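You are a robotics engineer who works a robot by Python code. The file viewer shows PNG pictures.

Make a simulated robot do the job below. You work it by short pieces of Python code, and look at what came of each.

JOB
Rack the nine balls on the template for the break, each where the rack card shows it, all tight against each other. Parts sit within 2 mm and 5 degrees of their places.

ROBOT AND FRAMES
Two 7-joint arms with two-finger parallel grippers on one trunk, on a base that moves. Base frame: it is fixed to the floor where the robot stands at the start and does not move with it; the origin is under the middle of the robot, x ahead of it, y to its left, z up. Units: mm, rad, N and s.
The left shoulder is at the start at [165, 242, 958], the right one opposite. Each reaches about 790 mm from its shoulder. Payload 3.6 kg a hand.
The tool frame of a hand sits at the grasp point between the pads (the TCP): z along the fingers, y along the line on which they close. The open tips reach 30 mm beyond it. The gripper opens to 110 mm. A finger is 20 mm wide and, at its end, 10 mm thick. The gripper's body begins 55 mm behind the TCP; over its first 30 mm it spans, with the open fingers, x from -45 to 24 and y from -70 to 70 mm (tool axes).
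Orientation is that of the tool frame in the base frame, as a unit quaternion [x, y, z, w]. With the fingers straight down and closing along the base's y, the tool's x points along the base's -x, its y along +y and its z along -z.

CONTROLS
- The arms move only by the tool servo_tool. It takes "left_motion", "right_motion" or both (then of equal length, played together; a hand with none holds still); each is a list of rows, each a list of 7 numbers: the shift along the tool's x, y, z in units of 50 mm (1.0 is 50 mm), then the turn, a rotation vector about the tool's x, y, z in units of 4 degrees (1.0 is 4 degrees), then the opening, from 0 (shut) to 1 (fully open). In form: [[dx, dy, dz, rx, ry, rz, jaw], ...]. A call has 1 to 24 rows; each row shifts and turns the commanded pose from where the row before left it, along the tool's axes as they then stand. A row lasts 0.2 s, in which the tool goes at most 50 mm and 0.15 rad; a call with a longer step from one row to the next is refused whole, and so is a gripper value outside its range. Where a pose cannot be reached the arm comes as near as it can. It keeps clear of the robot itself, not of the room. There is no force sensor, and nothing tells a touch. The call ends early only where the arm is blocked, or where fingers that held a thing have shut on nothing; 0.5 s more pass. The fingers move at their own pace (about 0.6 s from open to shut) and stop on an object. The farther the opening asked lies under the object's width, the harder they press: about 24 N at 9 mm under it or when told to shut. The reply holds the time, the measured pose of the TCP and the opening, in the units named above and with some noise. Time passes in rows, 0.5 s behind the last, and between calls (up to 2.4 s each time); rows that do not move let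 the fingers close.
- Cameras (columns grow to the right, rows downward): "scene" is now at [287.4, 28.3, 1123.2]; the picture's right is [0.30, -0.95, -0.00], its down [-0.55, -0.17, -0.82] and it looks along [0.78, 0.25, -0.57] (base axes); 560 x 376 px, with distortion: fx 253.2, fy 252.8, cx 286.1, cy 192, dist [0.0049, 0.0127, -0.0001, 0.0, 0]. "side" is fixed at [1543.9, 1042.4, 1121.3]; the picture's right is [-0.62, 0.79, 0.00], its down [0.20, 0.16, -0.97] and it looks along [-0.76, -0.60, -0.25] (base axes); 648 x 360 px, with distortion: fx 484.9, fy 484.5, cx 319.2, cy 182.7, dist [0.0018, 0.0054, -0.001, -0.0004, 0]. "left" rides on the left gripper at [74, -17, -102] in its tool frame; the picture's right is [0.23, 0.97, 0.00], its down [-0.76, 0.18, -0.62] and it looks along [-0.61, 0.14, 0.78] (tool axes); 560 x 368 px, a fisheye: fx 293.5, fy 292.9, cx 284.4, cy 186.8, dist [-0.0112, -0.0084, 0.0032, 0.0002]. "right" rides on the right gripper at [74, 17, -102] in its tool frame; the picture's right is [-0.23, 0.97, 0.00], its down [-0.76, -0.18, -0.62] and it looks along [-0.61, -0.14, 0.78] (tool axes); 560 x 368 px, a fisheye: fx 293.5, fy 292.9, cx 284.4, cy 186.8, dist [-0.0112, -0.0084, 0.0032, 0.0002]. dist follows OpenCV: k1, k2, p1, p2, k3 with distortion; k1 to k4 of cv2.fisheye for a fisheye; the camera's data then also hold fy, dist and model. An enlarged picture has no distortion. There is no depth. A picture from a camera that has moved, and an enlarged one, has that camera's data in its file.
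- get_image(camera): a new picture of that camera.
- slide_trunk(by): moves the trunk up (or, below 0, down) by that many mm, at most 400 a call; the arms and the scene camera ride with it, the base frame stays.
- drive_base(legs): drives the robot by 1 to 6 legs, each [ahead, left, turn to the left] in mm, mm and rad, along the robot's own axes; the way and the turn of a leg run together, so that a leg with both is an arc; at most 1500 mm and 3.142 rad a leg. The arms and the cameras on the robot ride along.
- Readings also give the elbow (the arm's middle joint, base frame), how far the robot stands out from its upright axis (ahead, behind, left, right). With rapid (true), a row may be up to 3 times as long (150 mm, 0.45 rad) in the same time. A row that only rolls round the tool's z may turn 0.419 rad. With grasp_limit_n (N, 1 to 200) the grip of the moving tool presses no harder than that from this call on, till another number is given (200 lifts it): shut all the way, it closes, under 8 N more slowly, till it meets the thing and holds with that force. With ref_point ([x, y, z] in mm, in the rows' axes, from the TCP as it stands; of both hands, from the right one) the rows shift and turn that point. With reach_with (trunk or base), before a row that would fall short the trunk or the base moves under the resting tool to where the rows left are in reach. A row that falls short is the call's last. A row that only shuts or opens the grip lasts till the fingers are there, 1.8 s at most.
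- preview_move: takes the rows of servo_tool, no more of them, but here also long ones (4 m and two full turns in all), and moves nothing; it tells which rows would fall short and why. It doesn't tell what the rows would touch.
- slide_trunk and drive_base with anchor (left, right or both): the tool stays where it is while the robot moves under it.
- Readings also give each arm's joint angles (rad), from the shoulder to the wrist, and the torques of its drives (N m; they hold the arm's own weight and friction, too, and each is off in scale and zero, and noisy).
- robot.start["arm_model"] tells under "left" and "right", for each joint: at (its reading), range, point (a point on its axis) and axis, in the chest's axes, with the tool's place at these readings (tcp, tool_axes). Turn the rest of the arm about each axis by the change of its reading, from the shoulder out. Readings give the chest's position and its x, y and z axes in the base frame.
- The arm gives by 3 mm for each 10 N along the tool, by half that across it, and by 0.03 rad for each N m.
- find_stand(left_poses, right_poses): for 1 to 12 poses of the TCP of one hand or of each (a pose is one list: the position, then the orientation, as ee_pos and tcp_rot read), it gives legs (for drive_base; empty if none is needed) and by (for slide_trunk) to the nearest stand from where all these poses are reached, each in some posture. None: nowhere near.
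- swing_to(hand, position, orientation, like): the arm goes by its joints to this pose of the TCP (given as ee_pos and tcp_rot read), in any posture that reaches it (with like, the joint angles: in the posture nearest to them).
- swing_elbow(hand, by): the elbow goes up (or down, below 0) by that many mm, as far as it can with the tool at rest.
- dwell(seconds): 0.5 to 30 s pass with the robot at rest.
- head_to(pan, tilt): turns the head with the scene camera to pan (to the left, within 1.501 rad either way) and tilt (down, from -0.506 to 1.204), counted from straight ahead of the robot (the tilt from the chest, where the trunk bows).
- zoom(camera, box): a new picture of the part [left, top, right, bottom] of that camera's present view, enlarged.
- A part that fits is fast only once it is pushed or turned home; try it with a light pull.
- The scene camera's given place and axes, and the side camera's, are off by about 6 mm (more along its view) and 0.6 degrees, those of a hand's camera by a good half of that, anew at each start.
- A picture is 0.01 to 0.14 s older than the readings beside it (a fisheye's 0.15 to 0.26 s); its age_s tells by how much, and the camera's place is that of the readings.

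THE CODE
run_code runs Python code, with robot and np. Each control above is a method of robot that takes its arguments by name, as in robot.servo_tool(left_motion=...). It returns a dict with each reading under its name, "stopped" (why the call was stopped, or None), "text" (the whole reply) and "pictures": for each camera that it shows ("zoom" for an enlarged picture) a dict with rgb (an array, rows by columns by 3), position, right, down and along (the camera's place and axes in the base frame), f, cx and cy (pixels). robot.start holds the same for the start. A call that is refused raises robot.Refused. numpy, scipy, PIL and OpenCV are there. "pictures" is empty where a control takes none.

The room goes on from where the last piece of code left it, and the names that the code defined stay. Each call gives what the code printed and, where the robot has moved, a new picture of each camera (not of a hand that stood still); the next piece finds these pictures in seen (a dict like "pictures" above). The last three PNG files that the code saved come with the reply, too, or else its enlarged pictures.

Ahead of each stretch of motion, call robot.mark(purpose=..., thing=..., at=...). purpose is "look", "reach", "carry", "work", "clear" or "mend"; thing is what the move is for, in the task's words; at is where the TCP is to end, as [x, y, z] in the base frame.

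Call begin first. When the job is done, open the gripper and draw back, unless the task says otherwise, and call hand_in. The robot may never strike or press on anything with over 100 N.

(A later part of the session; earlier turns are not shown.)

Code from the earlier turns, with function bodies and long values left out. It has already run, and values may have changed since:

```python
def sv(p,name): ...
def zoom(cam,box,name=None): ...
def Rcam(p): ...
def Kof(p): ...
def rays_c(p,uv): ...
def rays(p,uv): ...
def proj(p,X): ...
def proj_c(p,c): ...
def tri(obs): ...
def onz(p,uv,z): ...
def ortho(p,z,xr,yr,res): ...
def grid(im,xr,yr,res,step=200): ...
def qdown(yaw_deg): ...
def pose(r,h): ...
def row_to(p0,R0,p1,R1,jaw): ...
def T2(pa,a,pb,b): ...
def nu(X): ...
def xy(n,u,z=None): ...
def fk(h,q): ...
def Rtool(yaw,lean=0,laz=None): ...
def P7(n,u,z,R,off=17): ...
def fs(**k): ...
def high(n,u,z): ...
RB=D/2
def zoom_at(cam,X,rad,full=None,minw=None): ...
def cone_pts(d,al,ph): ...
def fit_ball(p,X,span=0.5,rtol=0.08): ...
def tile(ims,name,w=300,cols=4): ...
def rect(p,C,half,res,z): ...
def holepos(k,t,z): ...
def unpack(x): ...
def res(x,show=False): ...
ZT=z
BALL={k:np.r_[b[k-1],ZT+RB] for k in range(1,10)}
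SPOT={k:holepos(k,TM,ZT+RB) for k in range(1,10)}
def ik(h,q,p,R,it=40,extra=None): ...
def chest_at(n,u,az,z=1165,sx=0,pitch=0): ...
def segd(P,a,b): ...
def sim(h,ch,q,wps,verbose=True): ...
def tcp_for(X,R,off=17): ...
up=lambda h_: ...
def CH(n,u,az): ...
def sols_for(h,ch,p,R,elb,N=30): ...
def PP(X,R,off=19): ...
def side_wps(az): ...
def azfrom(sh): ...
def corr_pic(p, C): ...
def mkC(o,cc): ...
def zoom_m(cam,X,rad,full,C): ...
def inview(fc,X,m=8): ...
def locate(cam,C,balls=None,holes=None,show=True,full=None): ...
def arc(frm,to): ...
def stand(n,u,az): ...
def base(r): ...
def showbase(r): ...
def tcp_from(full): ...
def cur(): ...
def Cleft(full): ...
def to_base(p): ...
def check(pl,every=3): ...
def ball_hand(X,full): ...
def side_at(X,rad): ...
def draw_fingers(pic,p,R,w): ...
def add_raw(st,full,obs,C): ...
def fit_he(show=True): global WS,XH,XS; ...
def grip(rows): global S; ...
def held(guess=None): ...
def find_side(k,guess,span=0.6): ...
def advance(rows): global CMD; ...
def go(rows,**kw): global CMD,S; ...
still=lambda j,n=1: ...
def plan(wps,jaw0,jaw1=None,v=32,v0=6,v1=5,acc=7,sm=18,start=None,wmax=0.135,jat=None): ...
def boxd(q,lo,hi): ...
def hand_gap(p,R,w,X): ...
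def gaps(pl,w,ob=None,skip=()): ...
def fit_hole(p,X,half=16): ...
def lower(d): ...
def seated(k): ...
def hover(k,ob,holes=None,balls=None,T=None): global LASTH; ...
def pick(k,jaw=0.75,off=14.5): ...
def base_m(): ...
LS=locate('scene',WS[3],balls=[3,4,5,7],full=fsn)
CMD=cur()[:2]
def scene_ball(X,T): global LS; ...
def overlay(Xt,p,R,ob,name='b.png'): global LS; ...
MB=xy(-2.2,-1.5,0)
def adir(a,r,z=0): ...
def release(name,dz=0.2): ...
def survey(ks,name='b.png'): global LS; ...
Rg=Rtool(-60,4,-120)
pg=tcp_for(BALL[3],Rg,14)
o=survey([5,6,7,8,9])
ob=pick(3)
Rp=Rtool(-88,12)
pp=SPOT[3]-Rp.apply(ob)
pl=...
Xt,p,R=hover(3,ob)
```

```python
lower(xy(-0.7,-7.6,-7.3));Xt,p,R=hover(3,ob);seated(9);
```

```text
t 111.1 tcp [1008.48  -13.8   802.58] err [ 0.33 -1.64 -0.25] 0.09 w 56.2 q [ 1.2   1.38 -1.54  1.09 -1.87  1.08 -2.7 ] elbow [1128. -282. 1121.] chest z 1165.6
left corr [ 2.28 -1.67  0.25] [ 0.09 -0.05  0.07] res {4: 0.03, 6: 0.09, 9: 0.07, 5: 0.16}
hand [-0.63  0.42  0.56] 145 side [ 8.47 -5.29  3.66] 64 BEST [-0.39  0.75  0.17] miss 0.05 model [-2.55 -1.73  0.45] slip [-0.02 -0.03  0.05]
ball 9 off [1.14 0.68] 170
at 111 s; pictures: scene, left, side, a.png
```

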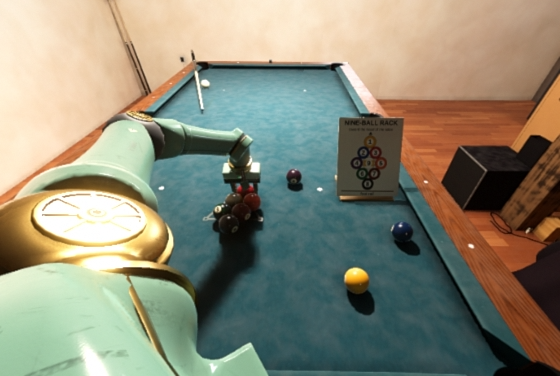

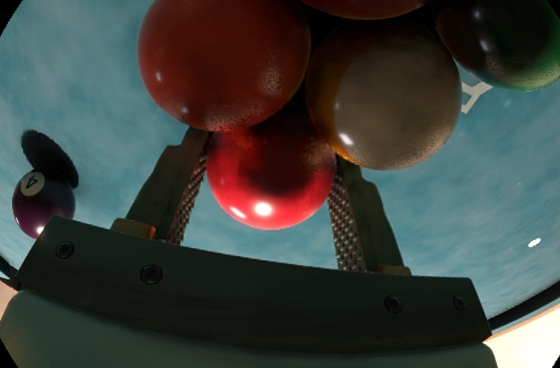

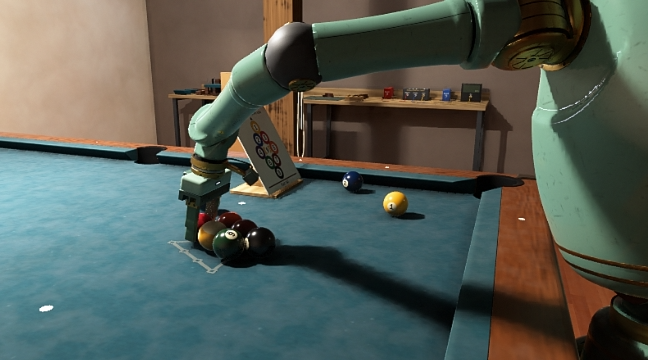

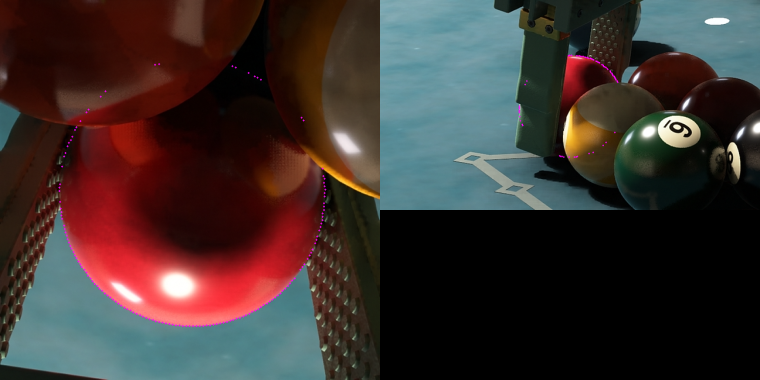

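```python
release('3 ball',0.3);BALL[3]=SPOT[3].copy()
Rg=Rtool(-145,30);pg=tcp_for(BALL[2],Rg,14)
pl=plan([(CMD[0]+xy(0,3,78),CMD[1]),(xy(830,-160,890),Rtool(-112,18)),(pg+xy(60,-35,72),Rg),(pg-Rg.apply([0,0,55]),Rg)],0.66,0.72,v=42,acc=10,v0=8);check(pl,3);gaps(pl,69)
pl2=plan([(pg,Rg)],0.7,start=(pl[1][-1],Rg));print(robot.preview_move(left_motion=pl[0]+pl2[0])['text'],hand_gap(pg,Rg,80,BALL[1]))
print(nu(pg+Rg.apply([[x,y,z] for x in(-10,10) for y in(-51,) for z in (30,)]+[[x,-70,-55] for x in (-45,24)])).round())
```

```text
t 112.2 tcp [1007.54  -12.65  802.21] err [-0.6  -0.48 -0.32] 0.13 w 68.7 q [ 1.2   1.38 -1.54  1.09 -1.87  1.08 -2.7 ] elbow [1128. -282. 1121.] chest z 1165.6
0 [1008.  -12.  810.] [ 1.21  1.39 -1.53  1.08 -1.88  1.11 -2.72] err 0 elb [1132. -281. 1121.] card 588 332 299 cam 313
3 [991. -24. 880.] [ 1.36  1.49 -1.49  1.3  -2.05  1.33 -2.72] err 0 elb [1157. -289. 1146.] card 620 343 289 cam 326
6 [ 897. -103.  886.] [ 1.38  1.49 -1.48  1.7  -2.26  1.36 -2.5 ] err 0 elb [1154. -288. 1146.] card 617 339 234 cam 328
9 [ 796. -169.  887.] [ 1.4   1.31 -1.49  1.87 -2.45  1.42 -2.41] err 0 elb [1106. -270. 1130.] card 567 355 215 cam 341
12 [ 678. -202.  879.] [ 1.41  1.03 -1.5   1.74 -2.52  1.31 -2.49] err 0 elb [1023. -261. 1106.] card 496 358 221 cam 331
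15 [ 585. -210.  859.] [ 1.4   0.78 -1.5   1.45 -2.49  1.16 -2.64] err 0 elb [ 946. -274. 1084.] card 453 347 219 cam 314
17 [ 570. -202.  849.] [ 1.39  0.72 -1.49  1.34 -2.47  1.13 -2.67] err 0 elb [ 929. -281. 1078.] card 446 336 209 cam 303
18 every row is in reach
gaps (hand, held ball) {2: (23.5, 99.0), 9: (8.5, 99.0), 5: (12.4, 99.0), 3: (3.3, 99.0)}
every row is in reach 60.0766666952303
[[ 499. -214.  780.]
 [ 513. -224.  770.]
 [ 498. -237.  871.]
 [ 547. -271.  837.]]
at 112 s; pictures: scene, left, side
```

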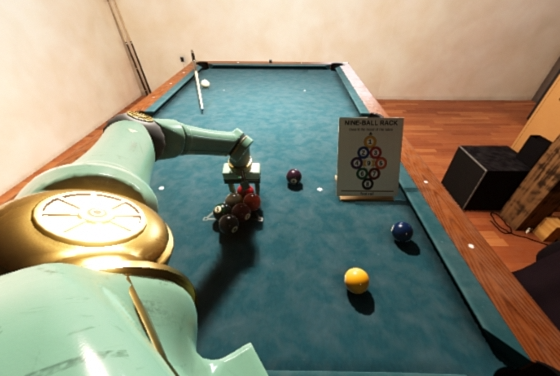

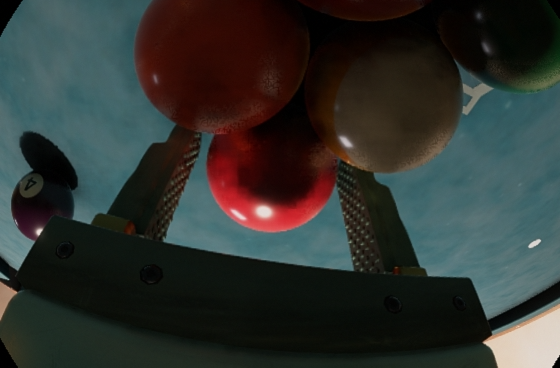

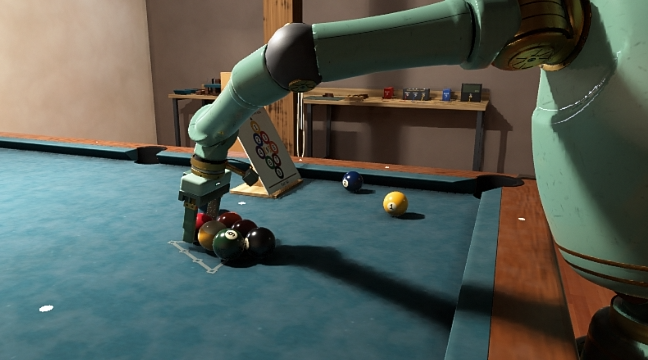

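```python
robot.mark(purpose='reach',thing='2 ball',at=to_base(pg))
go(pl[0]+still(0.72,2))
o=survey([3,5,9]);BALL[9]=find_side(9,BALL[9],0.15)[0]
ob=pick(2,jaw=0.72)
Rp=Rtool(-30,10,-70);pp=SPOT[2]-Rp.apply(ob)
pl=plan([(CMD[0]+xy(22,-10,66),CMD[1]),(xy(800,-150,882),Rtool(-95,17)),(pp+xy(-60,0,84),Rtool(-42,11,-75)),(pp+MB+adir(-30,20,72),Rp),(pp+MB+adir(-30,15,30),Rp),(pp+MB+adir(-30,10,8),Rp)],0.0,v=40,acc=9);check(pl,4);gaps(pl,57,ob)
```

```text
t 116.3 tcp [ 569.68 -202.9   848.32] err [-0.37 -0.86 -0.63] 0.14 w 78.7 q [ 1.4   0.72 -1.51  1.35 -2.46  1.11 -2.65] elbow [ 929. -279. 1083.] chest z 1166.1
3 side [-0.43  0.64] 140 scene [ 0.51 -4.88] 49
5 side [-3.78  2.41] 96 scene [-0.04  0.08] 171
9 side [1.2  0.61] 160 scene [ 0.62 -1.13] 54
ball in tool [ 1.51 -1.56 67.77] 169 vs map [ 0.68 -2.39  0.31]
t 118.7 tcp [ 547.87 -189.17  801.07] err [-0.54 -0.38 -0.99] 0.08 w 56.3 q [ 1.33  0.58 -1.5   1.08 -2.4   0.98 -2.72] elbow [ 891. -300. 1054.] chest z 1166.1
held: n 218 in tool [ 0.35 -0.35 13.2 ] at [ 542.53 -185.84  789.46]
0 [ 550. -190.  808.] [ 1.34  0.6  -1.5   1.1  -2.4   0.99 -2.72] err 0 elb [ 899. -298. 1059.] card 438 305 185 cam 276
4 [ 617. -189.  871.] [ 1.44  0.84 -1.53  1.49 -2.48  1.25 -2.53] err 0 elb [ 963. -267. 1099.] card 463 342 206 cam 313
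8 [ 750. -161.  879.] [ 1.44  1.13 -1.52  1.71 -2.5   1.5  -2.23] err 0 elb [1051. -261. 1119.] card 519 333 190 cam 316
12 [ 874. -101.  883.] [ 1.39  1.37 -1.47  1.63 -2.36  1.5  -2.05] err 0 elb [1123. -276. 1136.] card 585 315 213 cam 286
16 [992. -24. 886.] [ 1.35  1.47 -1.44  1.27 -2.12  1.43 -1.99] err 0 elb [1150. -286. 1144.] card 613 336 291 cam 271
20 [1077.   -8.  828.] [ 1.19  1.47 -1.52  1.01 -1.82  1.18 -1.91] err 0 elb [1153. -289. 1133.] card 612 385 368 cam 308
22 [1074.  -10.  810.] [ 1.16  1.43 -1.53  0.99 -1.78  1.13 -1.89] err 0 elb [1146. -286. 1126.] card 604 380 364 cam 302
23 every row is in reach
gaps (hand, held ball) {9: (16.7, 5.7), 3: (19.2, 7.1)}
at 119 s; pictures: scene, left, side, b.png, a.png
```

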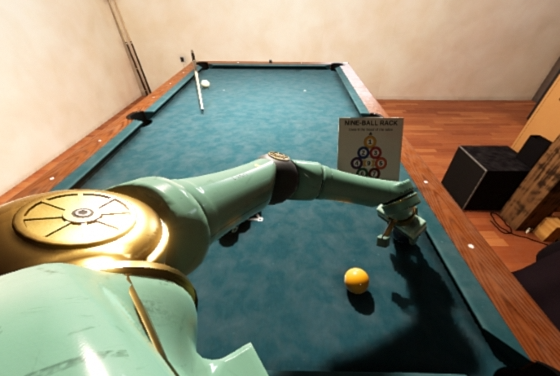

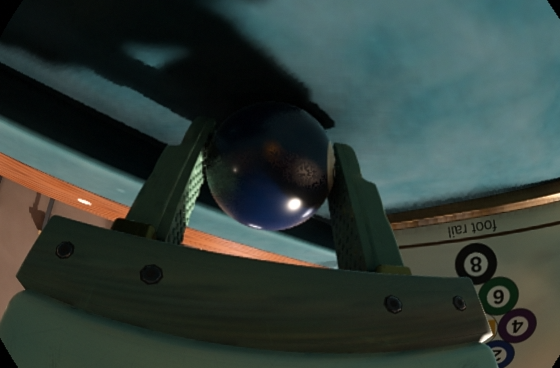

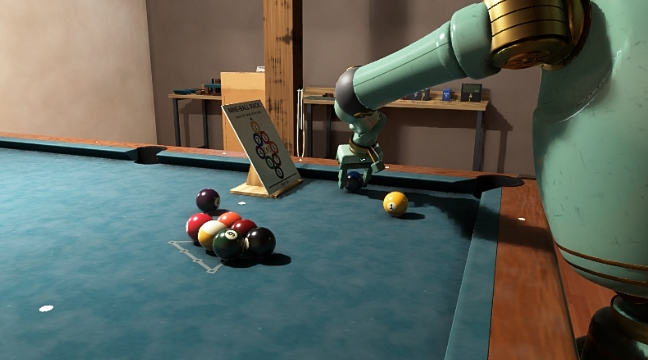

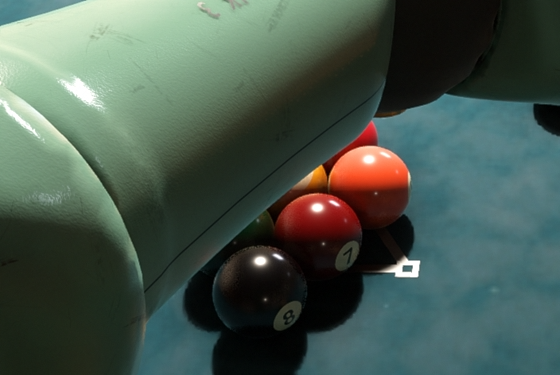

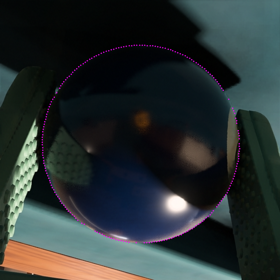

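```python
robot.mark(purpose='carry',thing='2 ball',at=to_base(pp))
go(pl[0]+still(0.0,1));Xt,p,R=hover(2,ob);o=survey([3,9])
```

```text
t 123.7 tcp [1074.15   -9.17  809.31] err [ 0.05  0.33 -0.88] 0.42 w 56.3 q [ 1.11  1.44 -1.48  1.01 -1.8   1.13 -1.87] elbow [1151. -287. 1125.] chest z 1166.1
left corr [ 1.83 -0.03  0.94] [ 0.15 -0.08 -0.02] res {6: 0.04, 9: 0.07, 3: 0.04}
hand [8.56 4.28 7.93] 185 side [9.58 3.49 6.98] 135 BEST [8.93 4.09 6.76] miss 0.83 model [6.59 3.88 7.13] slip [-0.03  0.    0.21]
3 side [ 3.83 -1.18] 70 scene [0.04 0.56] 154
9 side [1.23 0.66] 150 scene [1.01 0.54] 153
at 124 s; pictures: scene, left, side, a.png, b.png
```

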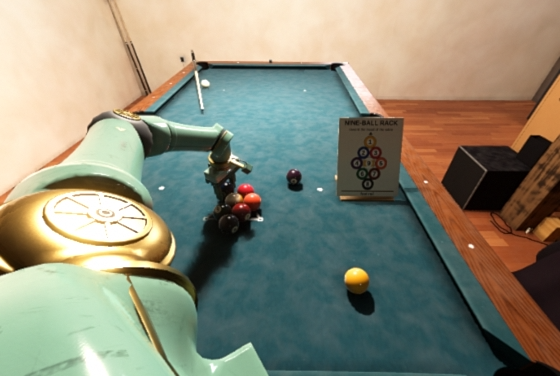

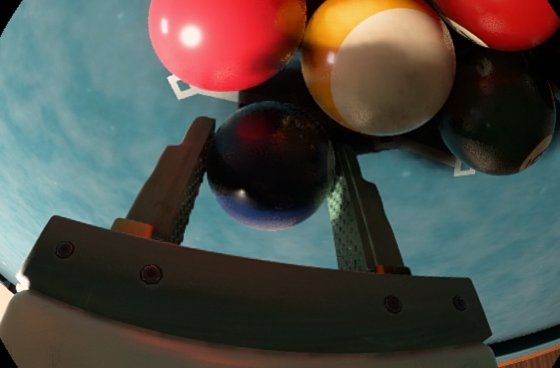

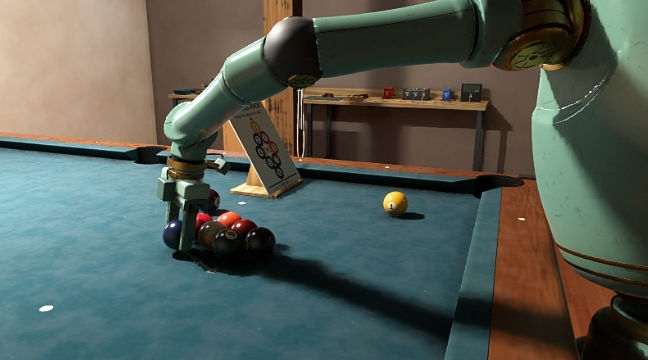

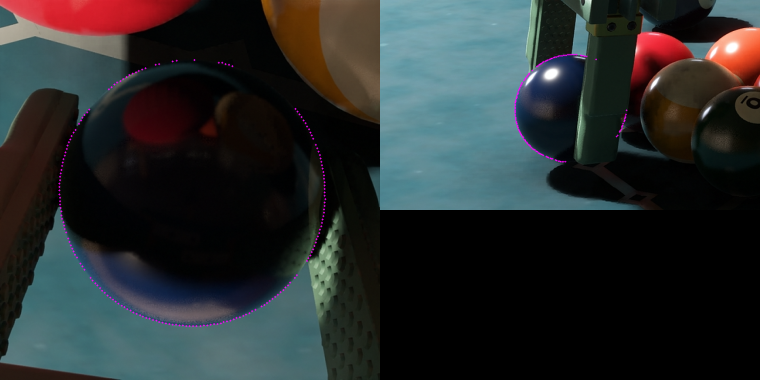

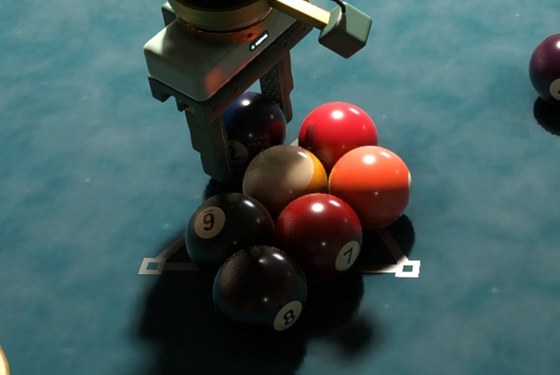

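```python
lower(xy(-8.5,-3.9,-7.0));BALL[9]=seated(9);Xt,p,R=hover(2,ob)
```

```text
t 124.9 tcp [1065.83  -14.5   802.93] err [ 0.23 -1.1  -0.27] 0.29 w 56.3 q [ 1.1   1.44 -1.48  1.03 -1.8   1.11 -1.83] elbow [1147. -285. 1128.] chest z 1165.6
ball 9 off [-1.94  2.14] 116
left corr [ 2.23 -0.48 -0.54] [ 0.08 -0.07  0.05] res {6: 0.03, 9: 2.72, 3: 0.06}
hand [ 0.34 -0.49  0.1 ] 174 side [ 2.45 -1.75  0.88] 128 BEST [ 0.49 -0.39 -0.01] miss 0.16 model [-1.87 -1.47  0.74] slip [-0.02 -0.    0.17]
at 125 s; pictures: scene, left, side, a.png
```

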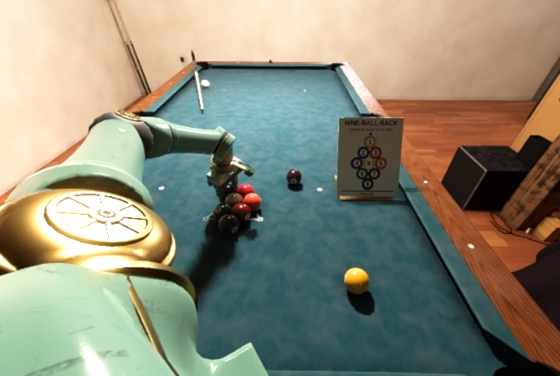

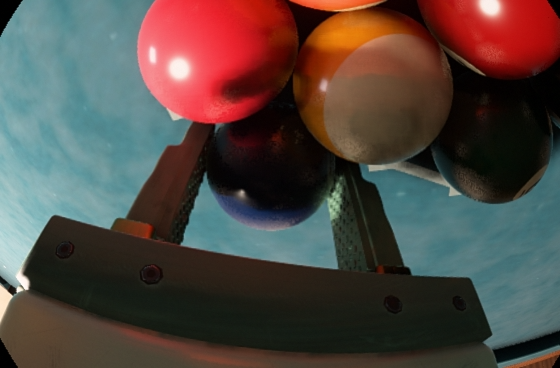

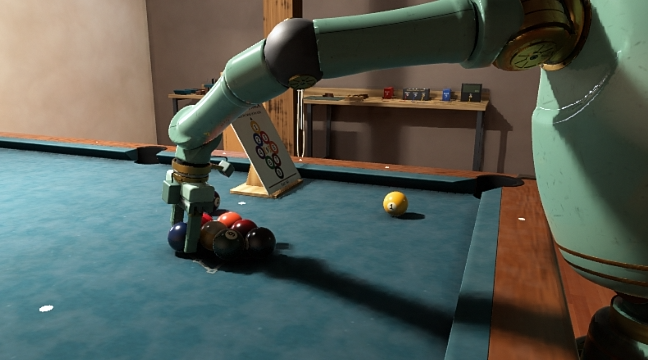

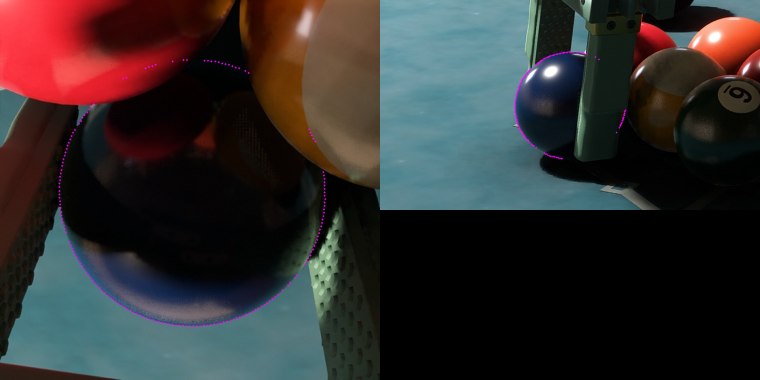

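```python
release('2 ball',0.1);BALL[2]=SPOT[2].copy();BALL[9]=SPOT[9].copy()
Rg=Rtool(-92,0);pg=tcp_for(BALL[1],Rg,14)
pl=plan([(CMD[0]+CMD[1].apply([-14,0,-76]),CMD[1]),(pg+xy(30,30,82),Rg),(pg-Rg.apply([0,0,55]),Rg)],0.66,0.75,v=42,acc=10,v0=8);check(pl,30);gaps(pl,69)
robot.mark(purpose='reach',thing='1 ball',at=to_base(pg))
go(pl[0]+still(0.75,2))
o=survey([2,3,5,6,7,8,9])
ob=pick(1)
Rp=Rtool(-86,22);pp=SPOT[1]-Rp.apply(ob)
pl=plan([(CMD[0]+xy(8,10,66),CMD[1]),(pp+xy(-100,-30,80),Rp),(pp+MB+xy(-10,20,68),Rp),(pp+MB+xy(0,14,30),Rp),(pp+MB+xy(0,9,8),Rp)],0.0,v=38,acc=8);check(pl,4);gaps(pl,57,ob);print([hand_gap(pp,Rp,57,BALL[k]) for k in (2,3,9)])
```

```text
t 126.2 tcp [1065.79  -13.43  803.06] err [ 0.2  -0.03 -0.03] 0.18 w 69.1 q [ 1.1   1.43 -1.48  1.02 -1.8   1.11 -1.84] elbow [1146. -288. 1124.] chest z 1165.5
0 [1066.  -14.  811.] [ 1.12  1.44 -1.48  1.03 -1.82  1.14 -1.85] err 0 elb [1149. -287. 1126.] card 606 374 357 cam 296
17 [ 703. -338.  858.] [ 1.34  0.89 -1.43  1.86 -2.41  1.78 -1.82] err 0 elb [ 982. -268. 1083.] card 467 417 341 cam 446
18 every row is in reach
gaps (hand, held ball) {1: (23.5, 99.0), 6: (20.8, 99.0), 7: (29.9, 99.0), 9: (8.3, 99.0), 3: (8.9, 99.0), 2: (5.5, 99.0)}
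t 130.3 tcp [ 702.28 -338.69  856.66] err [-1.06 -0.78 -1.53] 0.42 w 82.0 q [ 1.39  0.88 -1.5   1.86 -2.38  1.75 -1.78] elbow [ 978. -267. 1091.] chest z 1166.5
2 side [0.12 0.05] 184 scene [-1.5  -4.77] 81
3 side [-2.73  1.98] 100 scene [-0.08  0.25] 150
5 side [-4.32  2.34] 91 scene [-0.12 -0.24] 173
6 side [ 0.31 -0.18] 198 scene [-0.1   0.06] 153
7 side [-1.12  0.66] 108 scene [-0.07 -0.04] 164
8 side [-0.01 -0.12] 177 scene [ 0.16 -0.03] 152
9 side [ 0.17 -0.04] 150 scene [0.11 0.36] 149
ball in tool [ 0.99 -0.39 67.85] 213 vs map [-0.36 -1.    1.15]
t 132.8 tcp [ 702.93 -339.18  802.51] err [-0.06 -0.28 -2.34] 0.2 w 56.0 q [ 1.29  0.85 -1.52  1.78 -2.41  1.62 -1.75] elbow [ 973. -274. 1065.] chest z 1166.5
held: n 221 in tool [ 0.11 -0.32 12.52] at [ 702.65 -339.3   789.99]
0 [ 704. -338.  811.] [ 1.3   0.86 -1.51  1.78 -2.4   1.63 -1.77] err 0 elb [ 977. -274. 1069.] card 463 398 332 cam 428
4 [ 738. -289.  872.] [ 1.43  1.03 -1.5   1.87 -2.36  1.73 -1.89] err 0 elb [1021. -261. 1109.] card 497 397 300 cam 411
8 [ 822. -167.  876.] [ 1.43  1.27 -1.51  1.75 -2.37  1.6  -2.12] err 0 elb [1094. -268. 1129.] card 557 332 220 cam 325
12 [906. -45. 879.] [ 1.4   1.37 -1.5   1.44 -2.31  1.38 -2.35] err 0 elb [1123. -276. 1136.] card 585 298 214 cam 272
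16 [1016.   46.  867.] [ 1.32  1.37 -1.48  0.97 -2.02  1.11 -2.72] err 0 elb [1125. -277. 1129.] card 584 337 306 cam 308
20 [1037.   42.  809.] [ 1.16  1.32 -1.5   0.86 -1.85  0.92 -2.72] err 0 elb [1117. -278. 1107.] card 571 346 326 cam 319
21 every row is in reach
gaps (hand, held ball) {3: (18.3, 6.2), 2: (14.3, 8.1)}
[np.float64(4.485046597510905), np.float64(8.314675253510995), np.float64(31.58868820495781)]
at 133 s; pictures: scene, left, side, b.png, a.png
```

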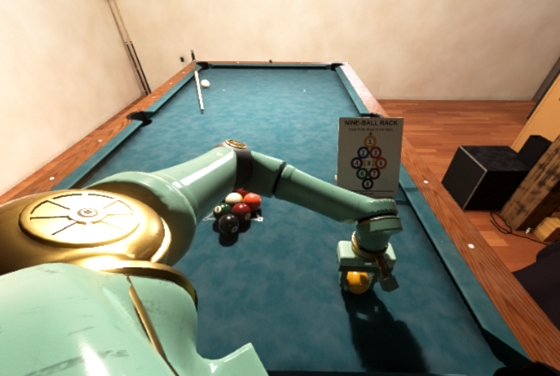

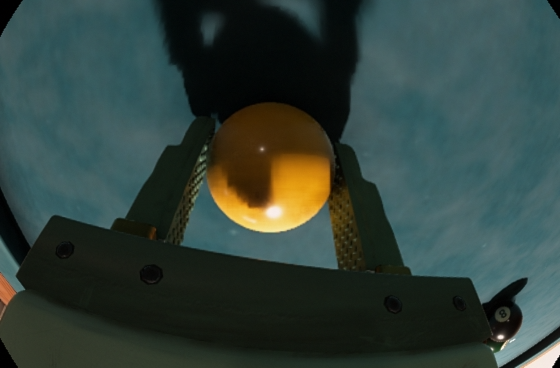

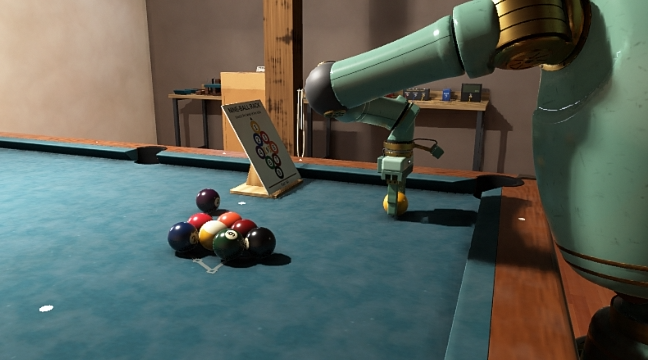

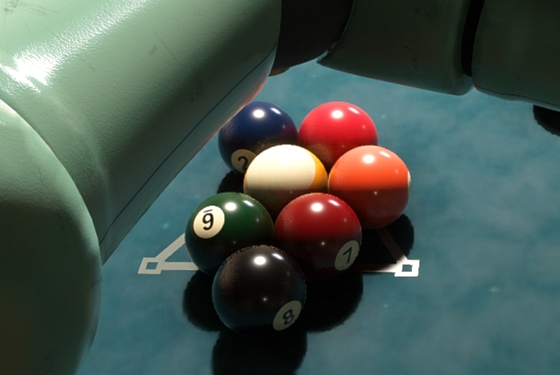

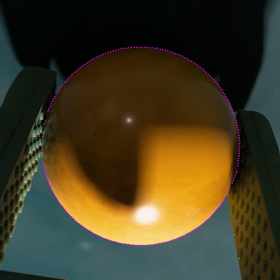

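```python
Rp=Rtool(-89.5,20);pp=SPOT[1]-Rp.apply(ob)
pl=plan([(CMD[0]+xy(8,10,66),CMD[1]),(pp+xy(-100,-30,80),Rp),(pp+MB+xy(-10,20,68),Rp),(pp+MB+xy(0,14,30),Rp),(pp+MB+xy(0,9,8),Rp)],0.0,v=38,acc=8);check(pl,40);gaps(pl,57,ob);print([hand_gap(pp,Rp,57,BALL[k]) for k in (2,3,9)])
assert 'every row' in robot.preview_move(left_motion=pl[0])['text']
robot.mark(purpose='carry',thing='1 ball',at=to_base(pp))
go(pl[0]+still(0.0,2));Xt,p,R=hover(1,ob)
```

```text
0 [ 704. -338.  811.] [ 1.3   0.86 -1.51  1.78 -2.4   1.63 -1.77] err 0 elb [ 977. -274. 1069.] card 463 398 332 cam 428
20 [1037.   42.  809.] [ 1.15  1.3  -1.48  0.81 -1.78  0.95 -2.88] err 0 elb [1112. -277. 1105.] card 566 348 327 cam 325
21 every row is in reach
gaps (hand, held ball) {3: (17.1, 6.2), 2: (16.6, 8.1)}
[np.float64(6.829224832226448), np.float64(7.298133102442119), np.float64(33.72260933595365)]
t 137.5 tcp [1038.     39.41  807.82] err [ 0.56 -2.7  -1.16] 0.37 w 56.0 q [ 1.12  1.32 -1.44  0.84 -1.81  0.95 -2.86] elbow [1115. -277. 1105.] chest z 1166.5
left corr [ 3.49 -2.77 -0.44] [-0.04 -0.03  0.05] res {3: 0.02, 2: 0.02}
hand [1.09 8.54 6.4 ] 194 side [1.82 7.86 6.47] 87 BEST [1.1  8.51 6.3 ] miss 0.25 model [-1.59  4.79  6.83] slip [-0.03 -0.    0.09]
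at 138 s; pictures: scene, left, side, a.png
```

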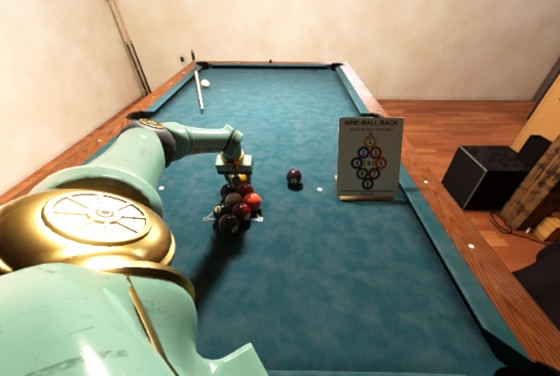

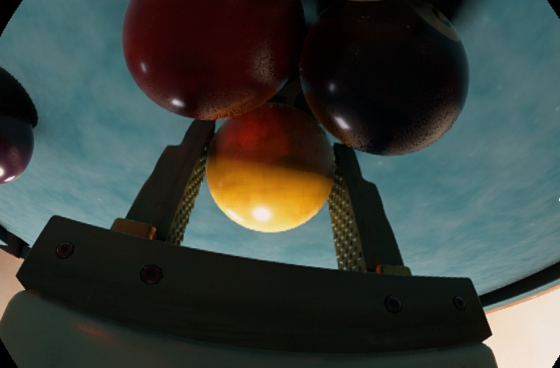

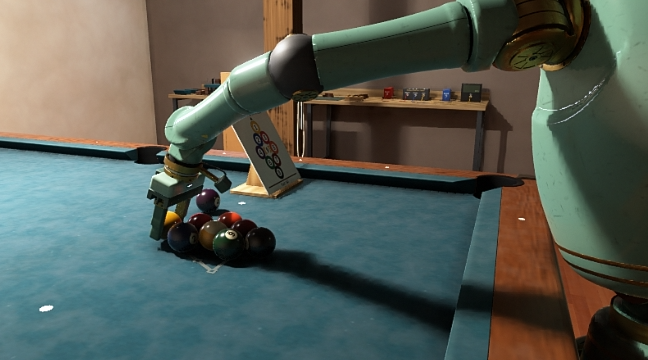

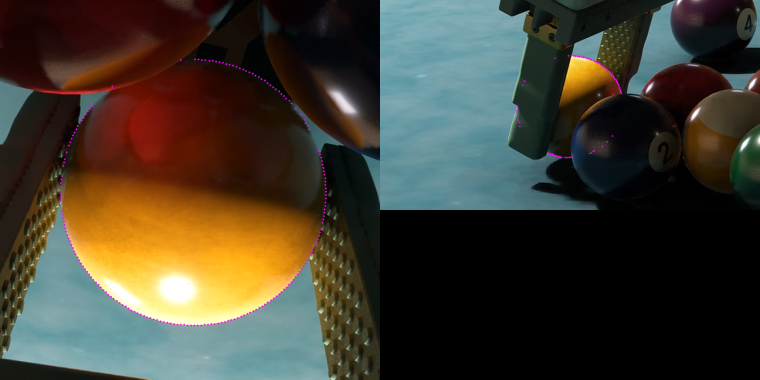

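```python
lower(xy(-1.1,-7.9,-6.5));Xt,p,R=hover(1,ob)
```

```text
t 138.6 tcp [1037.2    32.04  802.5 ] err [ 0.86 -2.17  0.01] 0.31 w 56.0 q [ 1.1   1.34 -1.44  0.91 -1.83  0.93 -2.79] elbow [1124. -282. 1108.] chest z 1166.5
left corr [ 2.56 -2.02 -1.32] [-0.09  0.23  0.26] res {3: 0.08, 2: 0.07}
hand [-0.36  0.2   0.07] 130 side [ 2.12 -2.27  1.42] 63 BEST [-0.4  -0.1   0.25] miss 0.07 model [-2.39 -2.56  1.51] slip [-0.09  0.01  0.15]
at 139 s; pictures: scene, left, side, a.png
```

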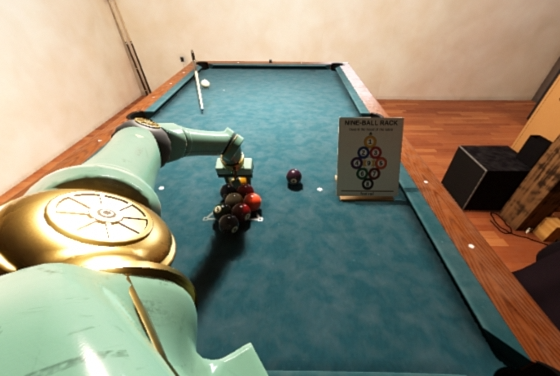

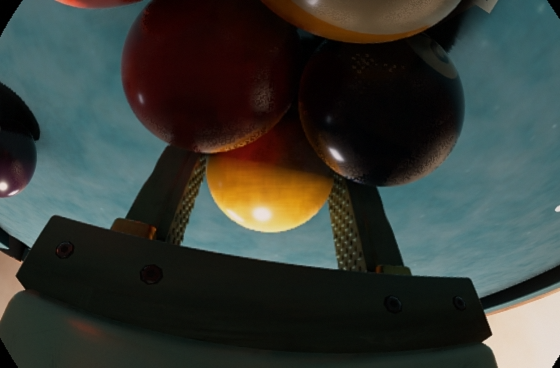

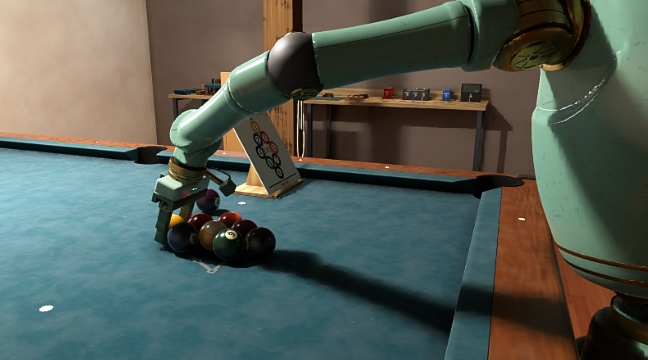

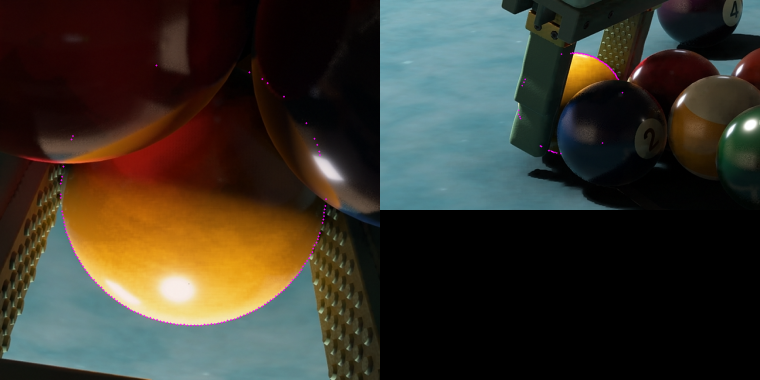

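```python
release('1 ball',0.2);BALL[1]=SPOT[1].copy()
Rg=Rtool(-100,36);pg=tcp_for(BALL[4],Rg,14)
pl=plan([(CMD[0]+xy(0,-6,78),CMD[1]),(pg+xy(40,-38,76),Rg),(pg-Rg.apply([0,0,55]),Rg)],0.66,0.75,v=42,acc=10,v0=8);check(pl,3);gaps(pl,69)
pl2=plan([(pg,Rg)],0.7,start=(pl[1][-1],Rg));print(robot.preview_move(left_motion=pl[0]+pl2[0])['text'],[round(hand_gap(pg,Rg,80,BALL[k])) for k in (1,3,5)])
```

```text
t 139.8 tcp [1037.26   32.78  801.36] err [ 0.92 -1.43 -0.93] 0.21 w 69.6 q [ 1.1   1.34 -1.44  0.9  -1.81  0.93 -2.81] elbow [1122. -278. 1106.] chest z 1166.5
0 [1036.   34.  809.] [ 1.12  1.34 -1.44  0.89 -1.83  0.95 -2.82] err 0 elb [1123. -280. 1108.] card 577 350 326 cam 327
3 [1022.   29.  877.] [ 1.26  1.46 -1.41  1.11 -2.02  1.12 -2.76] err 0 elb [1150. -286. 1139.] card 611 356 313 cam 330
6 [913.  35. 877.] [ 1.28  1.32 -1.42  1.22 -2.32  1.   -2.47] err 0 elb [1113. -274. 1122.] card 571 285 203 cam 246
9 [856.  41. 848.] [ 1.27  1.15 -1.42  1.07 -2.4   0.94 -2.4 ] err 0 elb [1063. -267. 1098.] card 524 235 146 cam 192
10 [853.  42. 845.] [ 1.27  1.13 -1.42  1.06 -2.4   0.93 -2.4 ] err 0 elb [1059. -267. 1096.] card 520 231 143 cam 188
11 every row is in reach
gaps (hand, held ball) {4: (23.5, 99.0), 3: (8.5, 99.0), 2: (7.0, 99.0), 1: (3.0, 99.0)}
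every row is in reach [93, 66, 65]
at 140 s; pictures: scene, left, side
```

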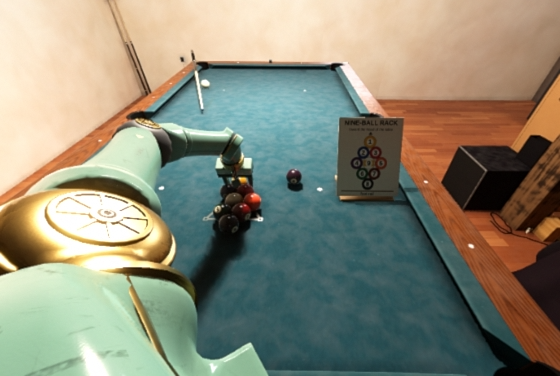

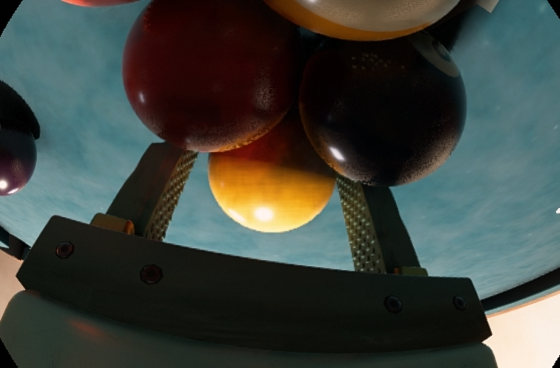

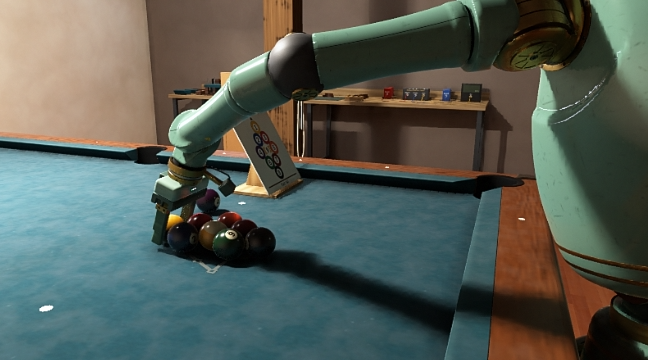

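```python
robot.mark(purpose='reach',thing='4 ball',at=to_base(pg))
go(pl[0]+still(0.75,2))
o=survey([1,2])
ob=pick(4)
Rp=Rtool(0,0);T4=SPOT[4]+xy(14.5,0,0);pp=T4-Rp.apply(ob)
pl=plan([(CMD[0]+xy(8,-22,70),CMD[1]),(xy(1000,0,885),Rtool(-55,18,-90)),(pp+MB+xy(0,6,82),Rtool(-8,2,-90)),(pp+MB+xy(10,0,55),Rp),(pp+MB+xy(5,0,8),Rp)],0.0,v=35,acc=8,sm=14);check(pl,4);gaps(pl,57,ob);print([round(hand_gap(pp,Rp,w_,BALL[k]),1) for k in (2,6) for w_ in (57,69)])
```

```text
t 142.5 tcp [854.05  41.4  844.  ] err [ 1.1  -0.57 -1.01] 0.34 w 82.7 q [ 1.28  1.14 -1.45  1.07 -2.4   0.93 -2.38] elbow [1062. -266. 1100.] chest z 1165.8
1 side [0.17 0.28] 149 scene [0.17 0.64] 150
2 side [ 0.43 -0.01] 196 scene [-0.34 -0.79] 154
ball in tool [ 2.64 -1.69 67.62] 156 vs map [-1.16 -3.19 -0.43]
t 145.0 tcp [847.22  70.69 800.86] err [0.99 0.37 0.37] 0.42 w 56.2 q [ 1.22  0.92 -1.4   0.65 -2.21  0.76 -2.58] elbow [1002. -273. 1066.] chest z 1165.8
held: n 113 in tool [-1.3  -0.3  15.83] at [845.23  80.87 788.82]
0 [847.  69. 806.] [ 1.23  0.93 -1.4   0.65 -2.2   0.77 -2.6 ] err 0 elb [1003. -273. 1066.] card 477 199 142 cam 159
4 [881.  39. 873.] [ 1.33  1.22 -1.44  1.13 -2.35  1.04 -2.37] err 0 elb [1081. -268. 1114.] card 543 256 172 cam 210
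8 [974.   9. 882.] [ 1.3   1.43 -1.41  1.24 -2.16  1.21 -2.14] err 0 elb [1141. -284. 1137.] card 603 325 268 cam 266
12 [1048.  -25.  886.] [ 1.26  1.58 -1.42  1.26 -1.99  1.34 -1.87] err 0 elb [1179. -302. 1155.] card 647 385 345 cam 307
16 [1111.  -58.  877.] [ 1.23  1.68 -1.49  1.22 -1.77  1.39 -1.6 ] err 0 elb [1202. -318. 1167.] card 677 445 412 cam 354
20 [1113.  -62.  813.] [ 1.16  1.57 -1.62  1.1  -1.58  1.19 -1.51] err 0 elb [1181. -304. 1147.] card 647 434 408 cam 344
21 every row is in reach
gaps (hand, held ball) {6: (7.0, 9.7), 9: (33.7, 17.8), 3: (27.3, 24.6), 2: (8.0, 11.9)}
[np.float64(3.5), np.float64(3.2), np.float64(3.4), np.float64(3.2)]
at 145 s; pictures: scene, left, side, b.png, a.png
```

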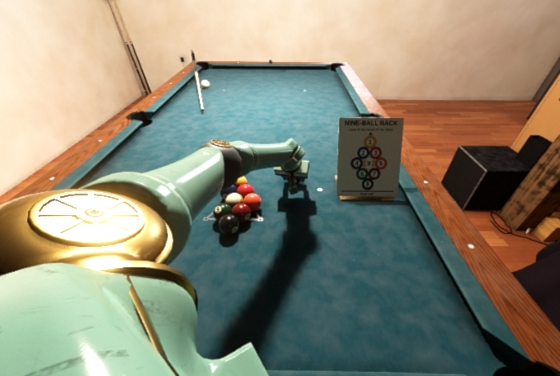

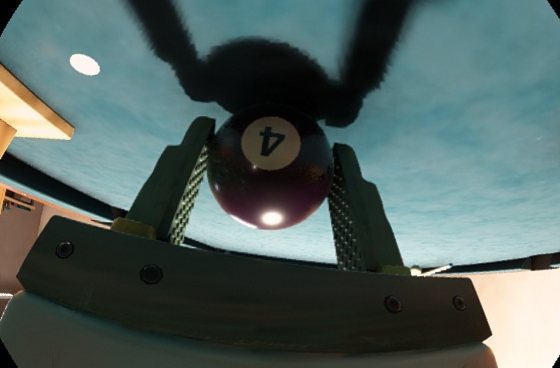

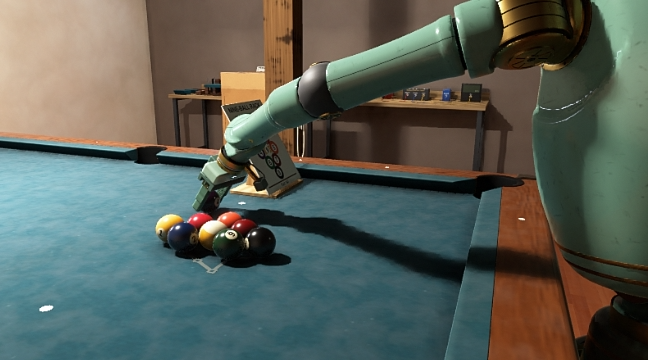

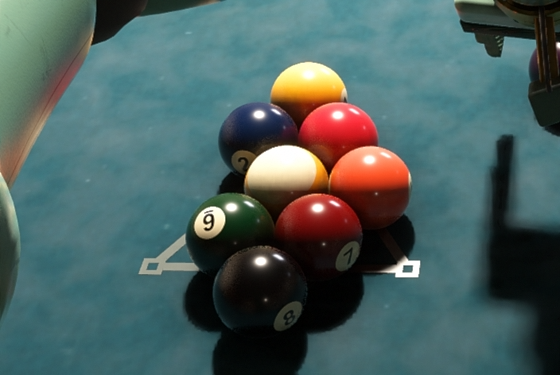

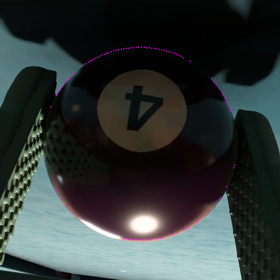

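```python
T4=SPOT[4]+xy(16,0,0);pp=T4-Rp.apply(ob)
pl=plan([(CMD[0]+xy(8,-22,70),CMD[1]),(xy(1000,0,885),Rtool(-55,18,-90)),(pp+MB+xy(0,6,82),Rtool(-8,2,-90)),(pp+MB+xy(10,1,55),Rp),(pp+MB+xy(6,1,8),Rp)],0.0,v=35,acc=8,sm=14)
robot.mark(purpose='carry',thing='4 ball',at=to_base(pp))
go(pl[0]+still(0.0,2));ob,_=held(ob);Xt,p,R=hover(4,ob,T=T4)
```

```text
t 149.7 tcp [1115.04  -62.77  812.16] err [ 0.   -1.72 -0.86] 0.42 w 56.2 q [ 1.08  1.59 -1.56  1.12 -1.57  1.18 -1.51] elbow [1185. -300. 1151.] chest z 1165.8
held: n 189 in tool [-0.82 -0.33 14.62] at [1115.85  -62.41  797.54]
left corr [ 3.55 -0.21 -0.73] [-0.07 -0.07  0.14] res {6: 0.06, 8: 0.04, 2: 0.02}
hand [ 6.7  -0.99  7.7 ] 199 side [ 8.19 -1.92  8.36] 137 BEST [ 6.81 -0.9   7.68] miss 0.14 model [ 3.31 -2.16  8.35] slip [ 0.02  0.01 -0.03]
at 150 s; pictures: scene, left, side, a.png
```

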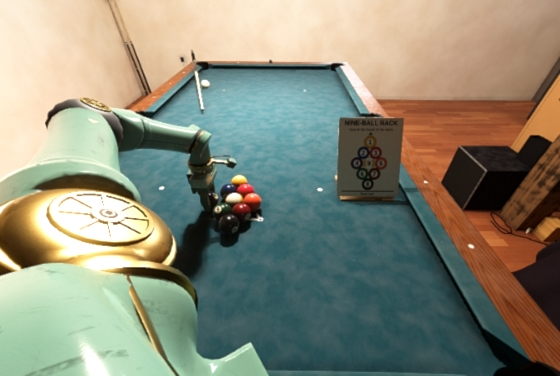

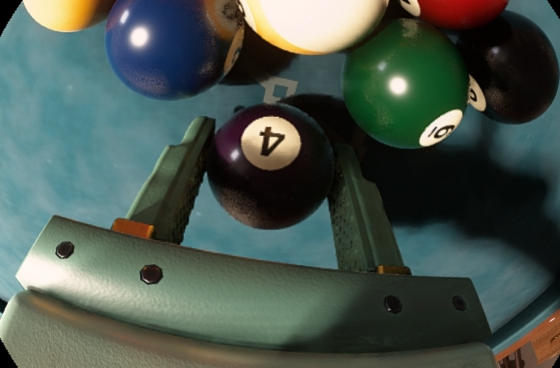

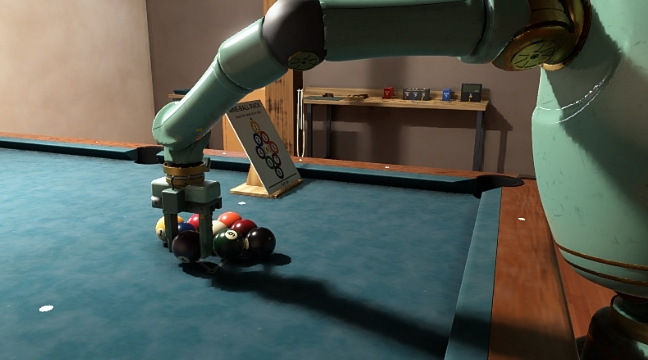

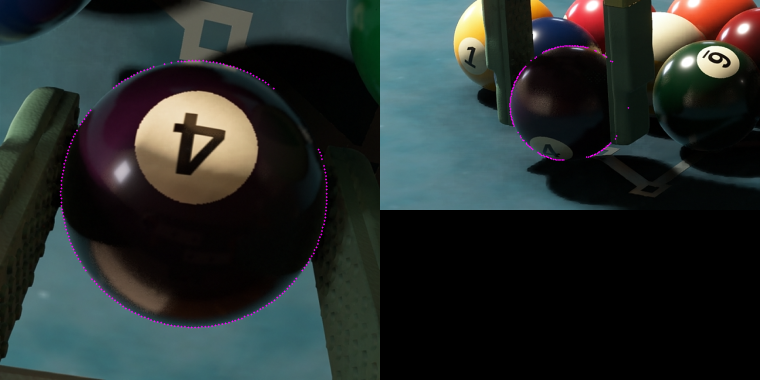

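```python
lower(xy(-6.8,0.6,-7.8));Xt,p,R=hover(4,ob,T=T4)
```

```text
t 151.0 tcp [1108.83  -61.56  805.1 ] err [ 0.59 -1.12 -0.13] 0.26 w 56.2 q [ 1.07  1.56 -1.56  1.11 -1.57  1.17 -1.49] elbow [1178. -300. 1144.] chest z 1165.8
left corr [ 2.83 -0.57 -0.24] [-0.06  0.    0.07] res {6: 0.07, 8: 0.04, 2: 0.02}
hand [-0.33  0.41  1.05] 216 side [ 1.97 -1.46  1.7 ] 145 BEST [-0.18  0.19  0.65] miss 0.24 model [-2.83 -0.97  1.29] slip [ 0.    0.02 -0.03]
at 151 s; pictures: scene, left, side, a.png
```

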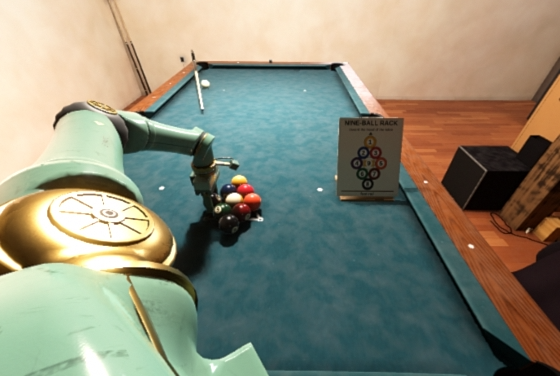

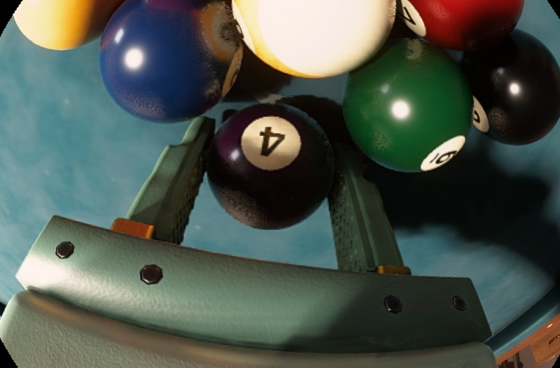

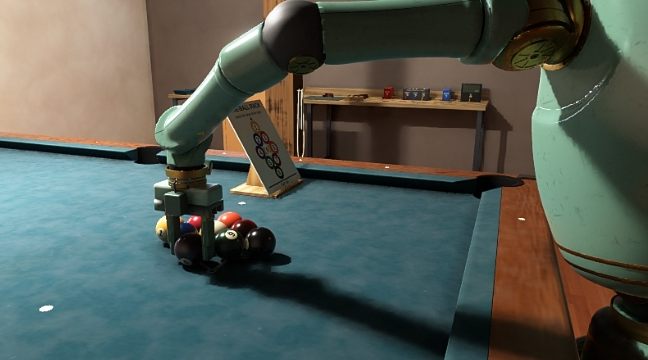

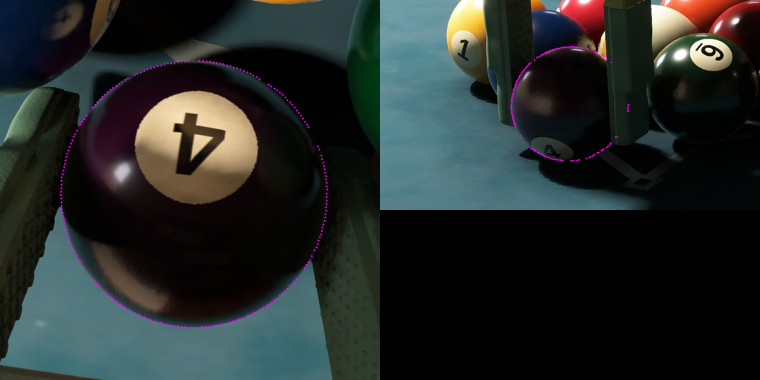

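```python
robot.mark(purpose='clear',thing='4 ball',at=to_base(CMD[0]+xy(47,0,-4)))
go([list(CMD[1].inv().apply([0,0,-0.7])/50)+[0,0,0,0.0],[0,0,0,0,0,0,0.48],[0,0,0,0,0,0,0.55],[0,0,0,0,0,0,0.63]])
X4,f=find_side(4,T4,0.25);print(nu(X4-SPOT[4]),f['n'])
assert np.linalg.norm(X4-T4)<4
robot.mark(purpose='reach',thing='4 ball',at=to_base(CMD[0]+xy(47,0,-4)))
go(plan([(CMD[0]+xy(47,0,-3.5),CMD[1])],0.63,v=20,v0=8,v1=5)[0]+still(0.0))
Xt,p,R=hover(4,np.array([46,0,11]))
o4,_=held([46,0,11]);sv(side_at(T4+up(10),90),'b.png')
```

```text
t 152.3 tcp [1108.39  -62.01  803.58] err [ 0.16 -1.57 -0.94] 0.2 w 69.5 q [ 1.07  1.56 -1.56  1.11 -1.57  1.17 -1.49] elbow [1178. -300. 1144.] chest z 1165.8
[16.1  -0.38  0.  ] 123
t 154.5 tcp [1156.66  -60.42  800.02] err [ 1.42  0.02 -1.01] 0.16 w 0.0 q [ 1.01  1.58 -1.6   1.01 -1.41  1.12 -1.65] elbow [1187. -307. 1145.] chest z 1165.8
left corr [ 1.96  0.48 -1.12] [0.06 0.02 0.13] res {6: 0.01, 'hL': 0.01}
hand [15.49 -0.64 -0.04] 195 side [17.72 -2.2   1.01] 140 BEST [15.57 -0.6  -0.05] miss 0.08 model [14.15 -0.23 -0.27] slip [ 0.65  0.34 -1.34]
held: n 202 in tool [46.64  0.34  9.65] at [1110.04  -60.8   790.27]
at 155 s; pictures: scene, left, side, a.png, b.png
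```

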